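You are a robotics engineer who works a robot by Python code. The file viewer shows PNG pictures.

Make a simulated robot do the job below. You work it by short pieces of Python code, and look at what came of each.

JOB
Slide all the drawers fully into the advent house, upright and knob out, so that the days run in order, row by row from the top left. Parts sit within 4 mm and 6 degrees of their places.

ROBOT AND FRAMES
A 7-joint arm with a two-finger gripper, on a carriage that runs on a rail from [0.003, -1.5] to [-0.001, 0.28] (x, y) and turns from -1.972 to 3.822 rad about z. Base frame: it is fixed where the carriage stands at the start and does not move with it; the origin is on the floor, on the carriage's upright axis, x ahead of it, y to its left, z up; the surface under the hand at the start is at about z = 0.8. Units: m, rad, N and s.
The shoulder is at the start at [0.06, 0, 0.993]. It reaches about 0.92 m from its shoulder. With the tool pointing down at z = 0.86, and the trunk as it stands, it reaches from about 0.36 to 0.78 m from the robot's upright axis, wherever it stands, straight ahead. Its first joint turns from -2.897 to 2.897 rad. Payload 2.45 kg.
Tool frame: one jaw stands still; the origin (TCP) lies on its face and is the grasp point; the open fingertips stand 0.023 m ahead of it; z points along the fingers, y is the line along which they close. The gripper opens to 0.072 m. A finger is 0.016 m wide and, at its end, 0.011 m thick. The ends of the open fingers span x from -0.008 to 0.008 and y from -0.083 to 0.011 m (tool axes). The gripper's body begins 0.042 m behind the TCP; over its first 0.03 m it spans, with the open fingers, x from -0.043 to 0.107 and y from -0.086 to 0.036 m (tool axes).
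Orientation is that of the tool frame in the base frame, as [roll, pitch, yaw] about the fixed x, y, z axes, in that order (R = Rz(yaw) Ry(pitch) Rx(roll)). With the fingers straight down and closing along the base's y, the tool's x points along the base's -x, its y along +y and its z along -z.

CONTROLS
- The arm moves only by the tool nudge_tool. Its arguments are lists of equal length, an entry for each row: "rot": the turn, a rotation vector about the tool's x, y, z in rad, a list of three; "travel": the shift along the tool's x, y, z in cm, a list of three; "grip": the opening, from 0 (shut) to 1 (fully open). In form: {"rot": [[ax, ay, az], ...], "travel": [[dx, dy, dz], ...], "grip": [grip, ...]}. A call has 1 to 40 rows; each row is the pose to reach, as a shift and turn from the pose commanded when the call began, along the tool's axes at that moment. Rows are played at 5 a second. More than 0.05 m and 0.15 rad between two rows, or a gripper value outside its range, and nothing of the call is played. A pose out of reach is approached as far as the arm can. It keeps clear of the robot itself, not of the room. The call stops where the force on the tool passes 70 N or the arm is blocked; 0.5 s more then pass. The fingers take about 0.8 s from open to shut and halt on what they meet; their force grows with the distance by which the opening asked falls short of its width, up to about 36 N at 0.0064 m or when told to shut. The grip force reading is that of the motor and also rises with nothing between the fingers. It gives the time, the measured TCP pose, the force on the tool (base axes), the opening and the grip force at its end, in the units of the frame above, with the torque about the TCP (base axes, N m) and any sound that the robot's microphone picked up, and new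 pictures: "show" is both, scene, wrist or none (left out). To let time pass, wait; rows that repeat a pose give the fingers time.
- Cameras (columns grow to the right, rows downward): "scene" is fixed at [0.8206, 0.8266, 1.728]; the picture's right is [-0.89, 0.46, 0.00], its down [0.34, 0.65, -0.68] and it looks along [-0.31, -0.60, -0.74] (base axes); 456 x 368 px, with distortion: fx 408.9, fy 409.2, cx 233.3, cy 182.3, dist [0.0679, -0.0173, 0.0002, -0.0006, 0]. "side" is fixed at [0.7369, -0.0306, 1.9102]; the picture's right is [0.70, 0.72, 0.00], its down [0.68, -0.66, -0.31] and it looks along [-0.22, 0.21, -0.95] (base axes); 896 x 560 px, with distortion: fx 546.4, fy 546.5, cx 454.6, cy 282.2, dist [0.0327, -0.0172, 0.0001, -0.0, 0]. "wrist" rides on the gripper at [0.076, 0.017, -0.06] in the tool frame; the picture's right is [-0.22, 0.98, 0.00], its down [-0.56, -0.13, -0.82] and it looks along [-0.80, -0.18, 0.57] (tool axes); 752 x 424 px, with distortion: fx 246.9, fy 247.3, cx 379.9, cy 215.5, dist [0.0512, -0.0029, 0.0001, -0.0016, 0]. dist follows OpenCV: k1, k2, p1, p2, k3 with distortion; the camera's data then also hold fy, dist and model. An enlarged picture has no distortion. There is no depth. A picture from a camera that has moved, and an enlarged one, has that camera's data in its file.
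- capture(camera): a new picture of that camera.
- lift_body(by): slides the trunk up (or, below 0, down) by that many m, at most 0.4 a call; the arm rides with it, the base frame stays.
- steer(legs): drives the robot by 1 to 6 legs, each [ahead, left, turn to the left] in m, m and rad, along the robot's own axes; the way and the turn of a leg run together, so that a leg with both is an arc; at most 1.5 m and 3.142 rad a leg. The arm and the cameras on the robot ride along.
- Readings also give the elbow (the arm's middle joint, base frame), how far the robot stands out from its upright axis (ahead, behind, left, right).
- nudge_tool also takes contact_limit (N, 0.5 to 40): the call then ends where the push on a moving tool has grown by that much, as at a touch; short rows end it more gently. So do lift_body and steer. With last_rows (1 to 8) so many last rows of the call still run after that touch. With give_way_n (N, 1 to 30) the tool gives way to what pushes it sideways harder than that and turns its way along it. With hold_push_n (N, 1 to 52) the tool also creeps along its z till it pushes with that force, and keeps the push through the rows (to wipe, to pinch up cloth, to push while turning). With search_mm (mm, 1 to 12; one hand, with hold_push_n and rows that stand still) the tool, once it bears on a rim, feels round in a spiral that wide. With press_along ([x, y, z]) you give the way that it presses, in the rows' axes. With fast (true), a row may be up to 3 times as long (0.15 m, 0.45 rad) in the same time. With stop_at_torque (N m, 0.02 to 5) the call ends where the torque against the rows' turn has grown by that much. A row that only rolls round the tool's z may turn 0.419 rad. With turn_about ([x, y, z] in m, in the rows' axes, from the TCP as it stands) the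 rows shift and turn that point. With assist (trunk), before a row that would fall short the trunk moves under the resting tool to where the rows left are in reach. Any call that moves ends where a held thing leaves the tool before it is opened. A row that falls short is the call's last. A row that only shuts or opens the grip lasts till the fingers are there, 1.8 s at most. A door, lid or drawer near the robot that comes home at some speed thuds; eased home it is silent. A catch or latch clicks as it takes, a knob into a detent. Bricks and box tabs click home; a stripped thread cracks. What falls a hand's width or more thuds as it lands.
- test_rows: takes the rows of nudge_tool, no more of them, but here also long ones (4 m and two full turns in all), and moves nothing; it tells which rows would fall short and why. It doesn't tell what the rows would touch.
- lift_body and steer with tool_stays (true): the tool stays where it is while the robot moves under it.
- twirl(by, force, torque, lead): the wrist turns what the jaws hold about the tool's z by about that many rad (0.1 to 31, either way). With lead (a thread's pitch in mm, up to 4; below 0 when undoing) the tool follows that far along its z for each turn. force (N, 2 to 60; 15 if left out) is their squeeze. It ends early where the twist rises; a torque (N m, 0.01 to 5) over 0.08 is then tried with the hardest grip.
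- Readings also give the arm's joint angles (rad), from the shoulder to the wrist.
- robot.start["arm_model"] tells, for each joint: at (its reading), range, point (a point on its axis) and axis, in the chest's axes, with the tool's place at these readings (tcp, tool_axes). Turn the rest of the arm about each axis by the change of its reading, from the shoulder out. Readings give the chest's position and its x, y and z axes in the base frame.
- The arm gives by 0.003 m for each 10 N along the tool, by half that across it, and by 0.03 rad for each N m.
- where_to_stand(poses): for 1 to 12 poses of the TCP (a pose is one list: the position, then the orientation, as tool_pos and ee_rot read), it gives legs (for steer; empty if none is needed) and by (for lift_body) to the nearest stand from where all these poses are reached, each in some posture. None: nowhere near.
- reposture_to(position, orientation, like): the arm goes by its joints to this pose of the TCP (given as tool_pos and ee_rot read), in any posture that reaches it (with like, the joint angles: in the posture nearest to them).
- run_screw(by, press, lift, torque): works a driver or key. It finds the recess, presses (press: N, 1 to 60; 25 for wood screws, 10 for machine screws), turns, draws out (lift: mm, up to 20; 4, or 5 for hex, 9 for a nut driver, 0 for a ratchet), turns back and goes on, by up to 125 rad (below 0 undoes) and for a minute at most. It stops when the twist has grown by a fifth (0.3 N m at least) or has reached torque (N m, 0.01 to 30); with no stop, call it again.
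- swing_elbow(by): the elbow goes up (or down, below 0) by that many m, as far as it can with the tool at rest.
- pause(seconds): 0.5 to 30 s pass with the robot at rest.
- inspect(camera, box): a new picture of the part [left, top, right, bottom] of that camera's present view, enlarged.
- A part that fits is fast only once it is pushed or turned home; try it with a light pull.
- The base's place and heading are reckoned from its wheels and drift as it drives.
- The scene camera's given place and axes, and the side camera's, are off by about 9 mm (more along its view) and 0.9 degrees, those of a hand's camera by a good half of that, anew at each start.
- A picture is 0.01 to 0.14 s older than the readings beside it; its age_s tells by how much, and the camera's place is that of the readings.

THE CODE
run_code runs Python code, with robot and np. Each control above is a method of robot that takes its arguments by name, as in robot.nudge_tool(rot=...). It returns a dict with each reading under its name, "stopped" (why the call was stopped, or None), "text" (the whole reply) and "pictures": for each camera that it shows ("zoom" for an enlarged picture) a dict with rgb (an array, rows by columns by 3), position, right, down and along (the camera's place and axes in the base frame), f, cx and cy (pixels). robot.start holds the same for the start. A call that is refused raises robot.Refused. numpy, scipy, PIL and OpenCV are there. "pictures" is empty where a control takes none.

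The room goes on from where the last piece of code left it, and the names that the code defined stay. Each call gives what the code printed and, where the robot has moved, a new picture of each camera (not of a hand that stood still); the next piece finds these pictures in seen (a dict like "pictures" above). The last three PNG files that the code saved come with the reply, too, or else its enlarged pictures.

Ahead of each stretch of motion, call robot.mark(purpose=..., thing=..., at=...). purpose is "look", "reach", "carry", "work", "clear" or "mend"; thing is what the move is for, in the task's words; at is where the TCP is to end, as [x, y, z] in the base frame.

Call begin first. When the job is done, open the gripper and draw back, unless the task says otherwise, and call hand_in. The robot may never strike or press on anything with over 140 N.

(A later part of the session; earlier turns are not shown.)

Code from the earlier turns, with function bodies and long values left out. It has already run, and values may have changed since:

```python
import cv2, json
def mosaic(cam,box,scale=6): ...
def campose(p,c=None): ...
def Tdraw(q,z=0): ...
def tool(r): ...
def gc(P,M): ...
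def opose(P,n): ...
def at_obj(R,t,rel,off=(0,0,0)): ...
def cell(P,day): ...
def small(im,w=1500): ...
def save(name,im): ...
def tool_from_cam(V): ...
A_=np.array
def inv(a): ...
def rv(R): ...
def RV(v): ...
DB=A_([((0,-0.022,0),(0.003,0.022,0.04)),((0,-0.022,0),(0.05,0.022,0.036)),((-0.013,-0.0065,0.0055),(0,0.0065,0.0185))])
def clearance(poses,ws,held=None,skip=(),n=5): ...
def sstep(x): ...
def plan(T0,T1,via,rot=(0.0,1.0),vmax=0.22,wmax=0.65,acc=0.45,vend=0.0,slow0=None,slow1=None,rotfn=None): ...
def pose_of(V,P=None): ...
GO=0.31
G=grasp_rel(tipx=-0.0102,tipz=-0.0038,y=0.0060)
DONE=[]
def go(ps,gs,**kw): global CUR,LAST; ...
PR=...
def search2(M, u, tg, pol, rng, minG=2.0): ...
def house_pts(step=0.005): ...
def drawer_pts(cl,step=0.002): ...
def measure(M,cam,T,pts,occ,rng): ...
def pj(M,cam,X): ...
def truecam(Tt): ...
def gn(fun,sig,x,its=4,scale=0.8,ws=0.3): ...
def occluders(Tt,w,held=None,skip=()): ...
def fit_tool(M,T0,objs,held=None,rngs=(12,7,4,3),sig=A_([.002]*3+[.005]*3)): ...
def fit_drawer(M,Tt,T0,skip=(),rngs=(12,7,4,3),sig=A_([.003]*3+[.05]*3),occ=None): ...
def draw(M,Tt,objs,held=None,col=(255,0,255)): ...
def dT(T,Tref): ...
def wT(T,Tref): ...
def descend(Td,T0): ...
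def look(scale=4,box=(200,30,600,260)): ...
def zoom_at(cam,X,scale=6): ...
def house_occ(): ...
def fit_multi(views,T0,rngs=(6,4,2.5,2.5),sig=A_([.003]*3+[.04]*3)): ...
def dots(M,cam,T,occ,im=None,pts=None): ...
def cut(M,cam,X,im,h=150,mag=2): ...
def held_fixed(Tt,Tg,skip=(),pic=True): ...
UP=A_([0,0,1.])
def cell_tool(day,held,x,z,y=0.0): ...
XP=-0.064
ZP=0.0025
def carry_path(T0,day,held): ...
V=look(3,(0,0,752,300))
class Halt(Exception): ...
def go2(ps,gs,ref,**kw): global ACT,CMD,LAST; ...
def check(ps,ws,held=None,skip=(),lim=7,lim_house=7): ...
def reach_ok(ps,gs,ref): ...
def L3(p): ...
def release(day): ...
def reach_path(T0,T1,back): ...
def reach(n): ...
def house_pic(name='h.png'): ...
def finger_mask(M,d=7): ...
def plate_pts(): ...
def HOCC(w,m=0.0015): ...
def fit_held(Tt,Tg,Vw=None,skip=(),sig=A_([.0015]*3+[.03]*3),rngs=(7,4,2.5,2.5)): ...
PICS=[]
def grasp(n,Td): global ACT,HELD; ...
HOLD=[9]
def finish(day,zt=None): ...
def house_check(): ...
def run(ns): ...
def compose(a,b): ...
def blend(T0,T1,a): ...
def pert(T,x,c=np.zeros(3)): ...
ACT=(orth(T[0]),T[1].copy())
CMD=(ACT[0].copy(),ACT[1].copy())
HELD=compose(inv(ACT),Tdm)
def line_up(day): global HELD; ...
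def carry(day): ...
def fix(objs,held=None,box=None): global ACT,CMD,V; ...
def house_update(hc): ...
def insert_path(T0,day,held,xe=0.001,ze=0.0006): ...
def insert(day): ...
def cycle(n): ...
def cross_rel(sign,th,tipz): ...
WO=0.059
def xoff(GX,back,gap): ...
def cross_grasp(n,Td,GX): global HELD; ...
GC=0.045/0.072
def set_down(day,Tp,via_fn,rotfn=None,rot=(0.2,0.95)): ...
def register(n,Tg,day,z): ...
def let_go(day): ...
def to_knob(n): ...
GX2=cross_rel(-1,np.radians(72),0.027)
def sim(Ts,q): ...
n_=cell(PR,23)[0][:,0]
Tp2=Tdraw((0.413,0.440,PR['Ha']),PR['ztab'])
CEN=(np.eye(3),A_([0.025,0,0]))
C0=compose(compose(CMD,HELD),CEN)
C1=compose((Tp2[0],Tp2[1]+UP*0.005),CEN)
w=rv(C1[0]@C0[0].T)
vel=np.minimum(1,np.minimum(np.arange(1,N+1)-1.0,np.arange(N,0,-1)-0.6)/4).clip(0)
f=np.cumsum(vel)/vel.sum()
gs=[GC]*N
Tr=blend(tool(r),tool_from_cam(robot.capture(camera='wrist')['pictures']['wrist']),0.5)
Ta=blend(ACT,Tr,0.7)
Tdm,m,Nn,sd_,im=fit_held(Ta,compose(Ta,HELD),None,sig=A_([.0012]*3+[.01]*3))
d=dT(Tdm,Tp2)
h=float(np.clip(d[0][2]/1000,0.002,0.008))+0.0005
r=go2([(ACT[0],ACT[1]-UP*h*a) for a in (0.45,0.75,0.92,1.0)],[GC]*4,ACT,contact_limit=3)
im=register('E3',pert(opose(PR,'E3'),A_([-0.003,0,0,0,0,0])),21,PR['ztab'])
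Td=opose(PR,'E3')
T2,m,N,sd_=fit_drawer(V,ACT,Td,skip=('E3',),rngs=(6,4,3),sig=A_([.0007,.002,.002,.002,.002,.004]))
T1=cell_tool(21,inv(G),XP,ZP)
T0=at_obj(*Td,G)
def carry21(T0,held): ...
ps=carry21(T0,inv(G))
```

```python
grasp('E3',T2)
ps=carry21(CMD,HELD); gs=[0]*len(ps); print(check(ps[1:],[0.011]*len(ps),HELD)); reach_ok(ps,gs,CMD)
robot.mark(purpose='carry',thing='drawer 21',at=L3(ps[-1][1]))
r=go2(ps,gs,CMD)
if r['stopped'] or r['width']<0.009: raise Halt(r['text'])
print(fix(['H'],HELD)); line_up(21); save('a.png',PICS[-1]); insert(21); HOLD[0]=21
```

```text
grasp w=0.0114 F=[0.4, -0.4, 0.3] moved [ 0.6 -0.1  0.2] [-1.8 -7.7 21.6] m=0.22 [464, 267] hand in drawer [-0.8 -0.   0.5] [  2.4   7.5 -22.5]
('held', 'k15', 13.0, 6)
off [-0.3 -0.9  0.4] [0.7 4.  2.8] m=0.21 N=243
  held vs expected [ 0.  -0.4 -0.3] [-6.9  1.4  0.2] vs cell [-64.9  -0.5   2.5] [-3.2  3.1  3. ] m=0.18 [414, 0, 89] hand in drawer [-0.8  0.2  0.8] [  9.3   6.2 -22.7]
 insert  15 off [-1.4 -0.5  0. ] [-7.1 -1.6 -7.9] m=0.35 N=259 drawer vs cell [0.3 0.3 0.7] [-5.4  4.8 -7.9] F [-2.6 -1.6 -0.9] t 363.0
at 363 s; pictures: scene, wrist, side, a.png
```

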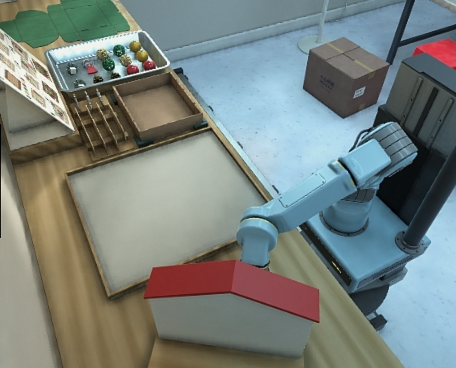

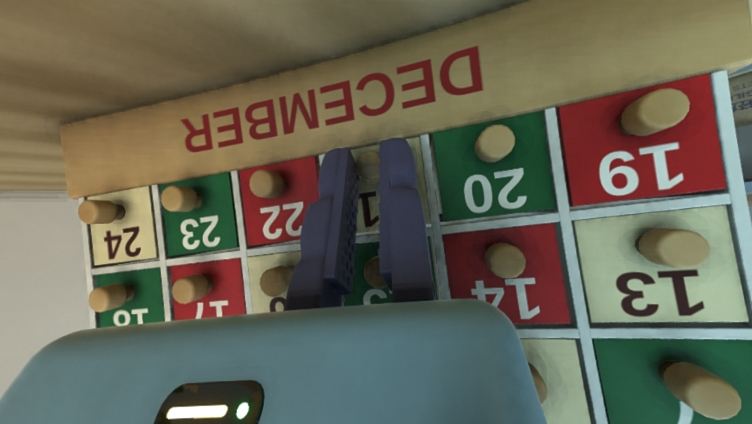

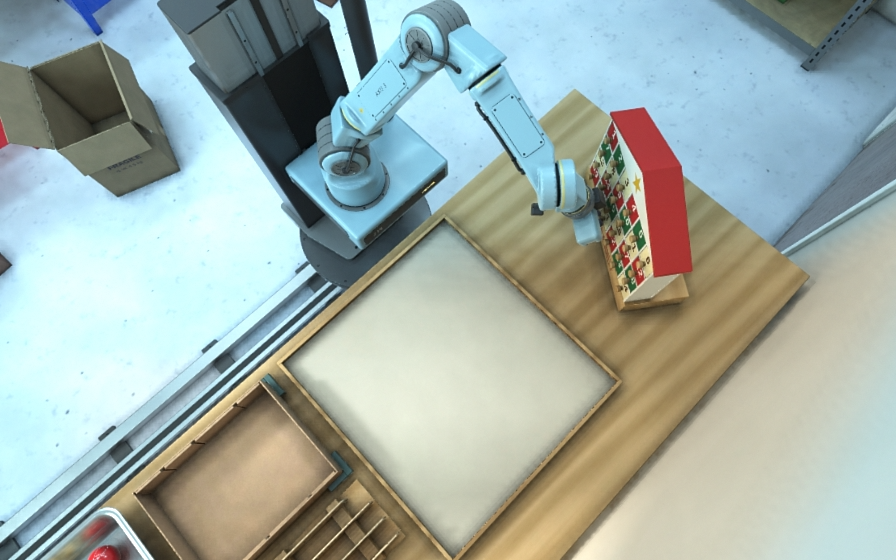

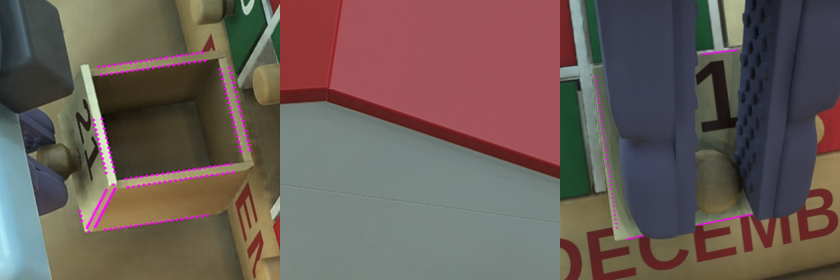

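```python
R=cell(PR,21)[0]; T0=ACT
head=[(T0[0],T0[1]+R@A_(o)) for o in [(0,0,0),(-0.002,0.002,0),(-0.010,0.0025,0.001)]]
T1=(T0[0],T0[1]+R@A_([-0.15,0.0,0.15]))
tail=plan(head[-1],T1,[head[-1][1]+R@A_([-0.05,0,0.005]),T1[1]+R@A_([0.02,0,-0.06])],vmax=0.18)
ps=head+tail; gs=[GO]*5+list(np.linspace(GO,1,len(tail)-2))
DONE.append(21); print(len(ps),check(ps[4:],A_(gs[4:])*0.072)); reach_ok(ps,gs,ACT)
robot.mark(purpose='clear',thing='drawer 21',at=L3(T1[1]))
r=go2(ps,gs,ACT); HOLD[0]=None; print(r['stopped'],r['width'],r['tool_pos'])
hc=house_check(); print(hc); house_update(hc[0])
print(fix(['H'],box=(0,0,752,424)))
MF=mosaic('side',[560,100,710,325]); camS=campose(MF,gc(PR,MF)); camW=truecam(ACT)
# depth of each drawer from its knob (side camera) and knob and plate (hand camera)
def knob_pts(cl):
    X,Tg,In=drawer_pts(cl,0.0006); k=X[:,0]<-0.004; return X[k],Tg[k],In[k]
out=np.zeros(24);im=MF['rgb'].copy()
for d in range(1,25):
    Tc=cell(PR,d); x=np.zeros(2); occ=[cell(PR,e)+(DB[2:],) for e in range(1,25) if e!=d]
    for rng in (6,4,2.5):
        T=pert(Tc,A_([x[0],x[1],0,0,0,0])); Xl,w,nn,wt=measure(MF,camS,T,knob_pts(T[0].T@(camS[1]-T[1])),occ,rng)
        x,m,N,sd_=gn(lambda x:((pj(MF,camS,(Xl+A_([x[0],x[1],0]))@Tc[0].T+Tc[1])-w)*nn).sum(1)*wt,A_([.004,.001]),x,scale=1.0)
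    out[d-1]=x[0]*1000; T=pert(Tc,A_([x[0],x[1],0,0,0,0])); dots(MF,camS,T,occ,im,knob_pts(T[0].T@(camS[1]-T[1])))
print(np.round(out.reshape(4,6),1))
PR['c_dummy']=0
def rect(M,cam,res=0.0003):
    R,t=opose(PR,'H'); Y,Zz=np.meshgrid(np.arange(0.17,-0.17,-res),np.arange(0.21,-0.03,-res)); X=np.stack([0*Y,Y,Zz],-1).reshape(-1,3)@R.T+t
    u=pj(M,cam,X).reshape(Y.shape+(2,)).astype(np.float32); return cv2.remap(M['rgb'],u[...,0],u[...,1],cv2.INTER_LINEAR)
save('a.png',rect(V,camW)); save('b.png',im[100:1270,100:620])
```

```text
12 ('fingers', 'k21', 36.0, 0)
None 0.0721 [0.5, 0.3668, 1.0231]
(array([ 0. , -0. ,  0.4]), np.float64(0.13), 508)
off [ 1.4 -1.8 -1.2] [ 5.9 -3.3  1.6] m=0.23 N=924
[[ 1.  -0.6  1.4  1.3  1.1  1.3]
 [ 0.9  0.7  0.4  1.6  1.4  0.6]
 [-0.   1.2 -0.3 -0.3  1.6  1.5]
 [ 0.1  0.9  0.8  0.8  0.4  0.6]]
at 366 s; pictures: scene, wrist, side, a.png, b.png
```

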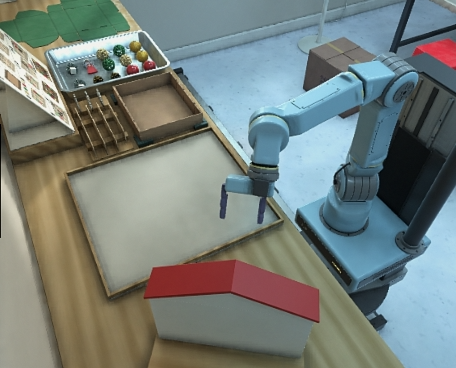

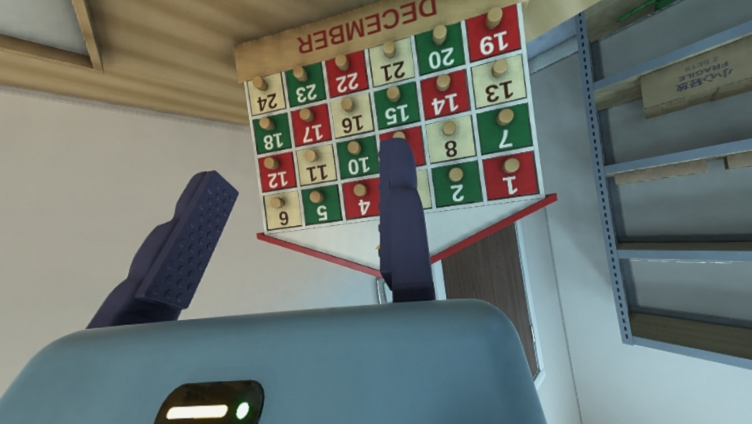

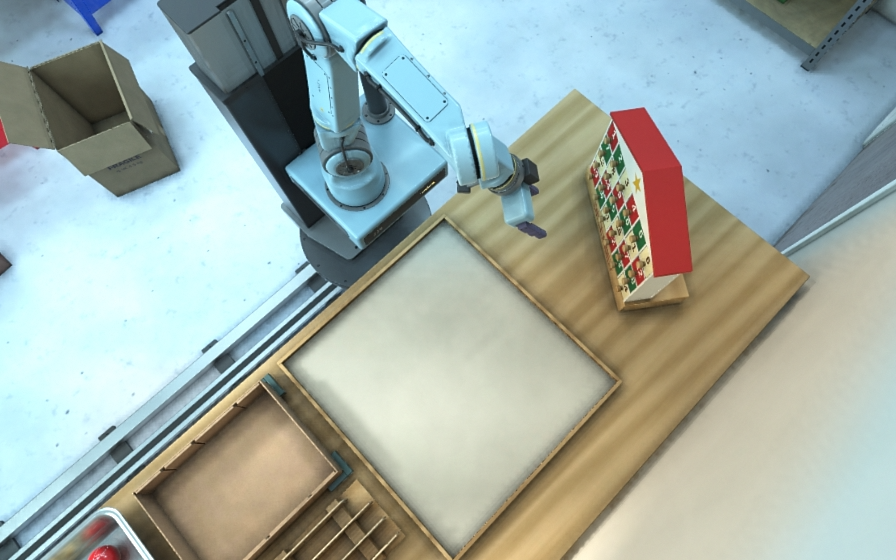

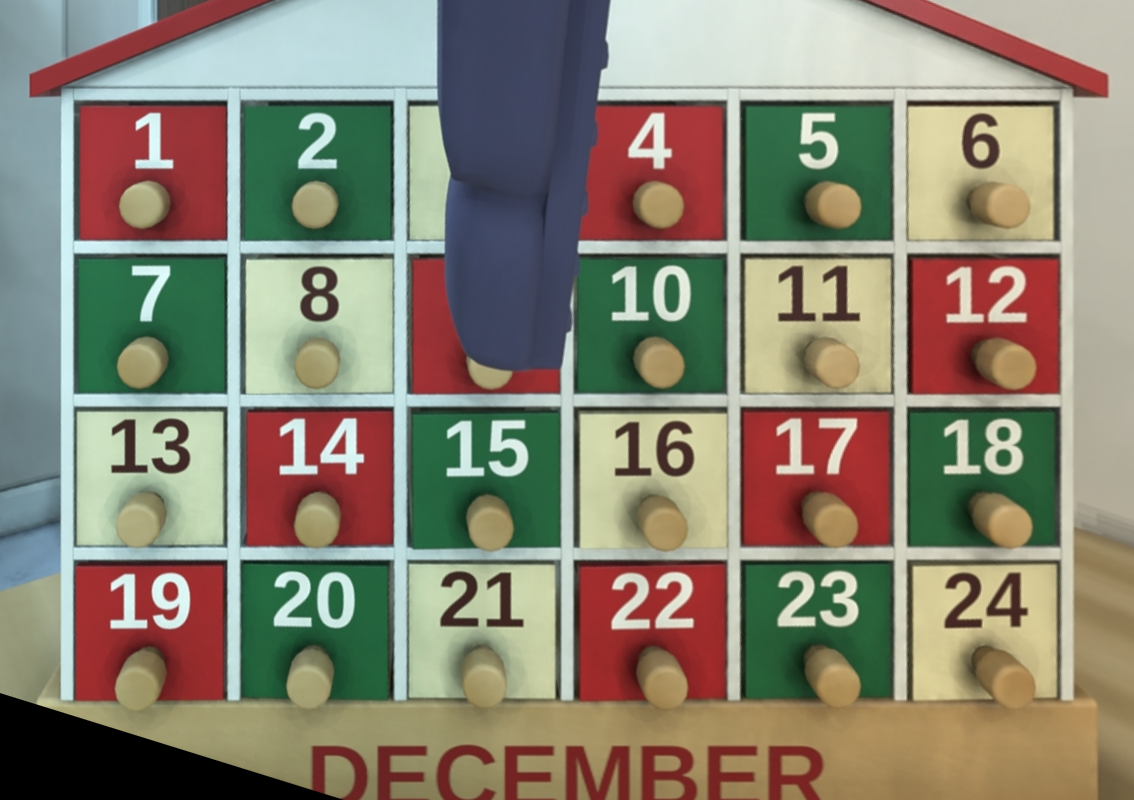

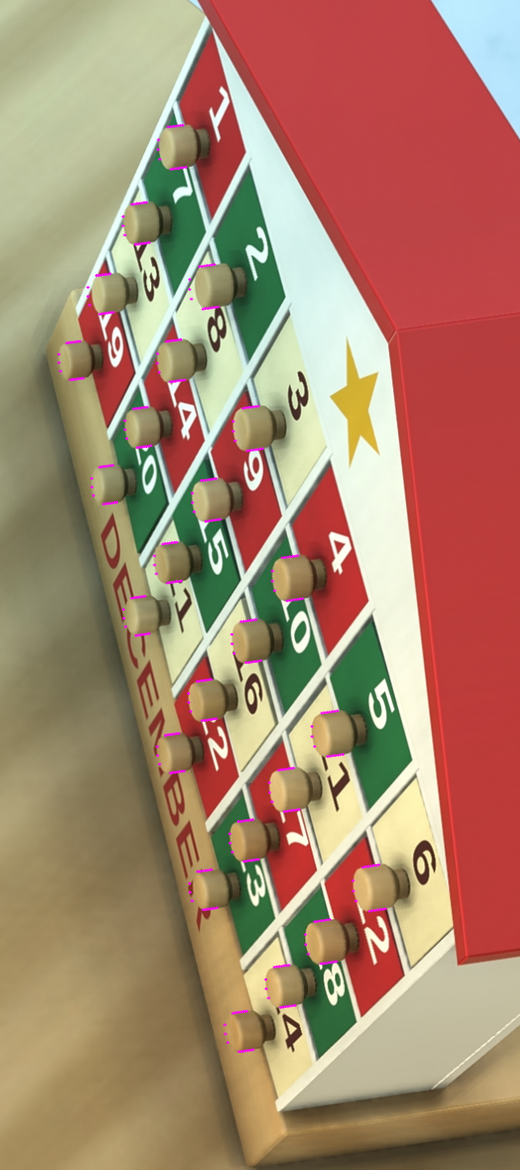

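Request:
hand_in()

```text
Handed in.
```

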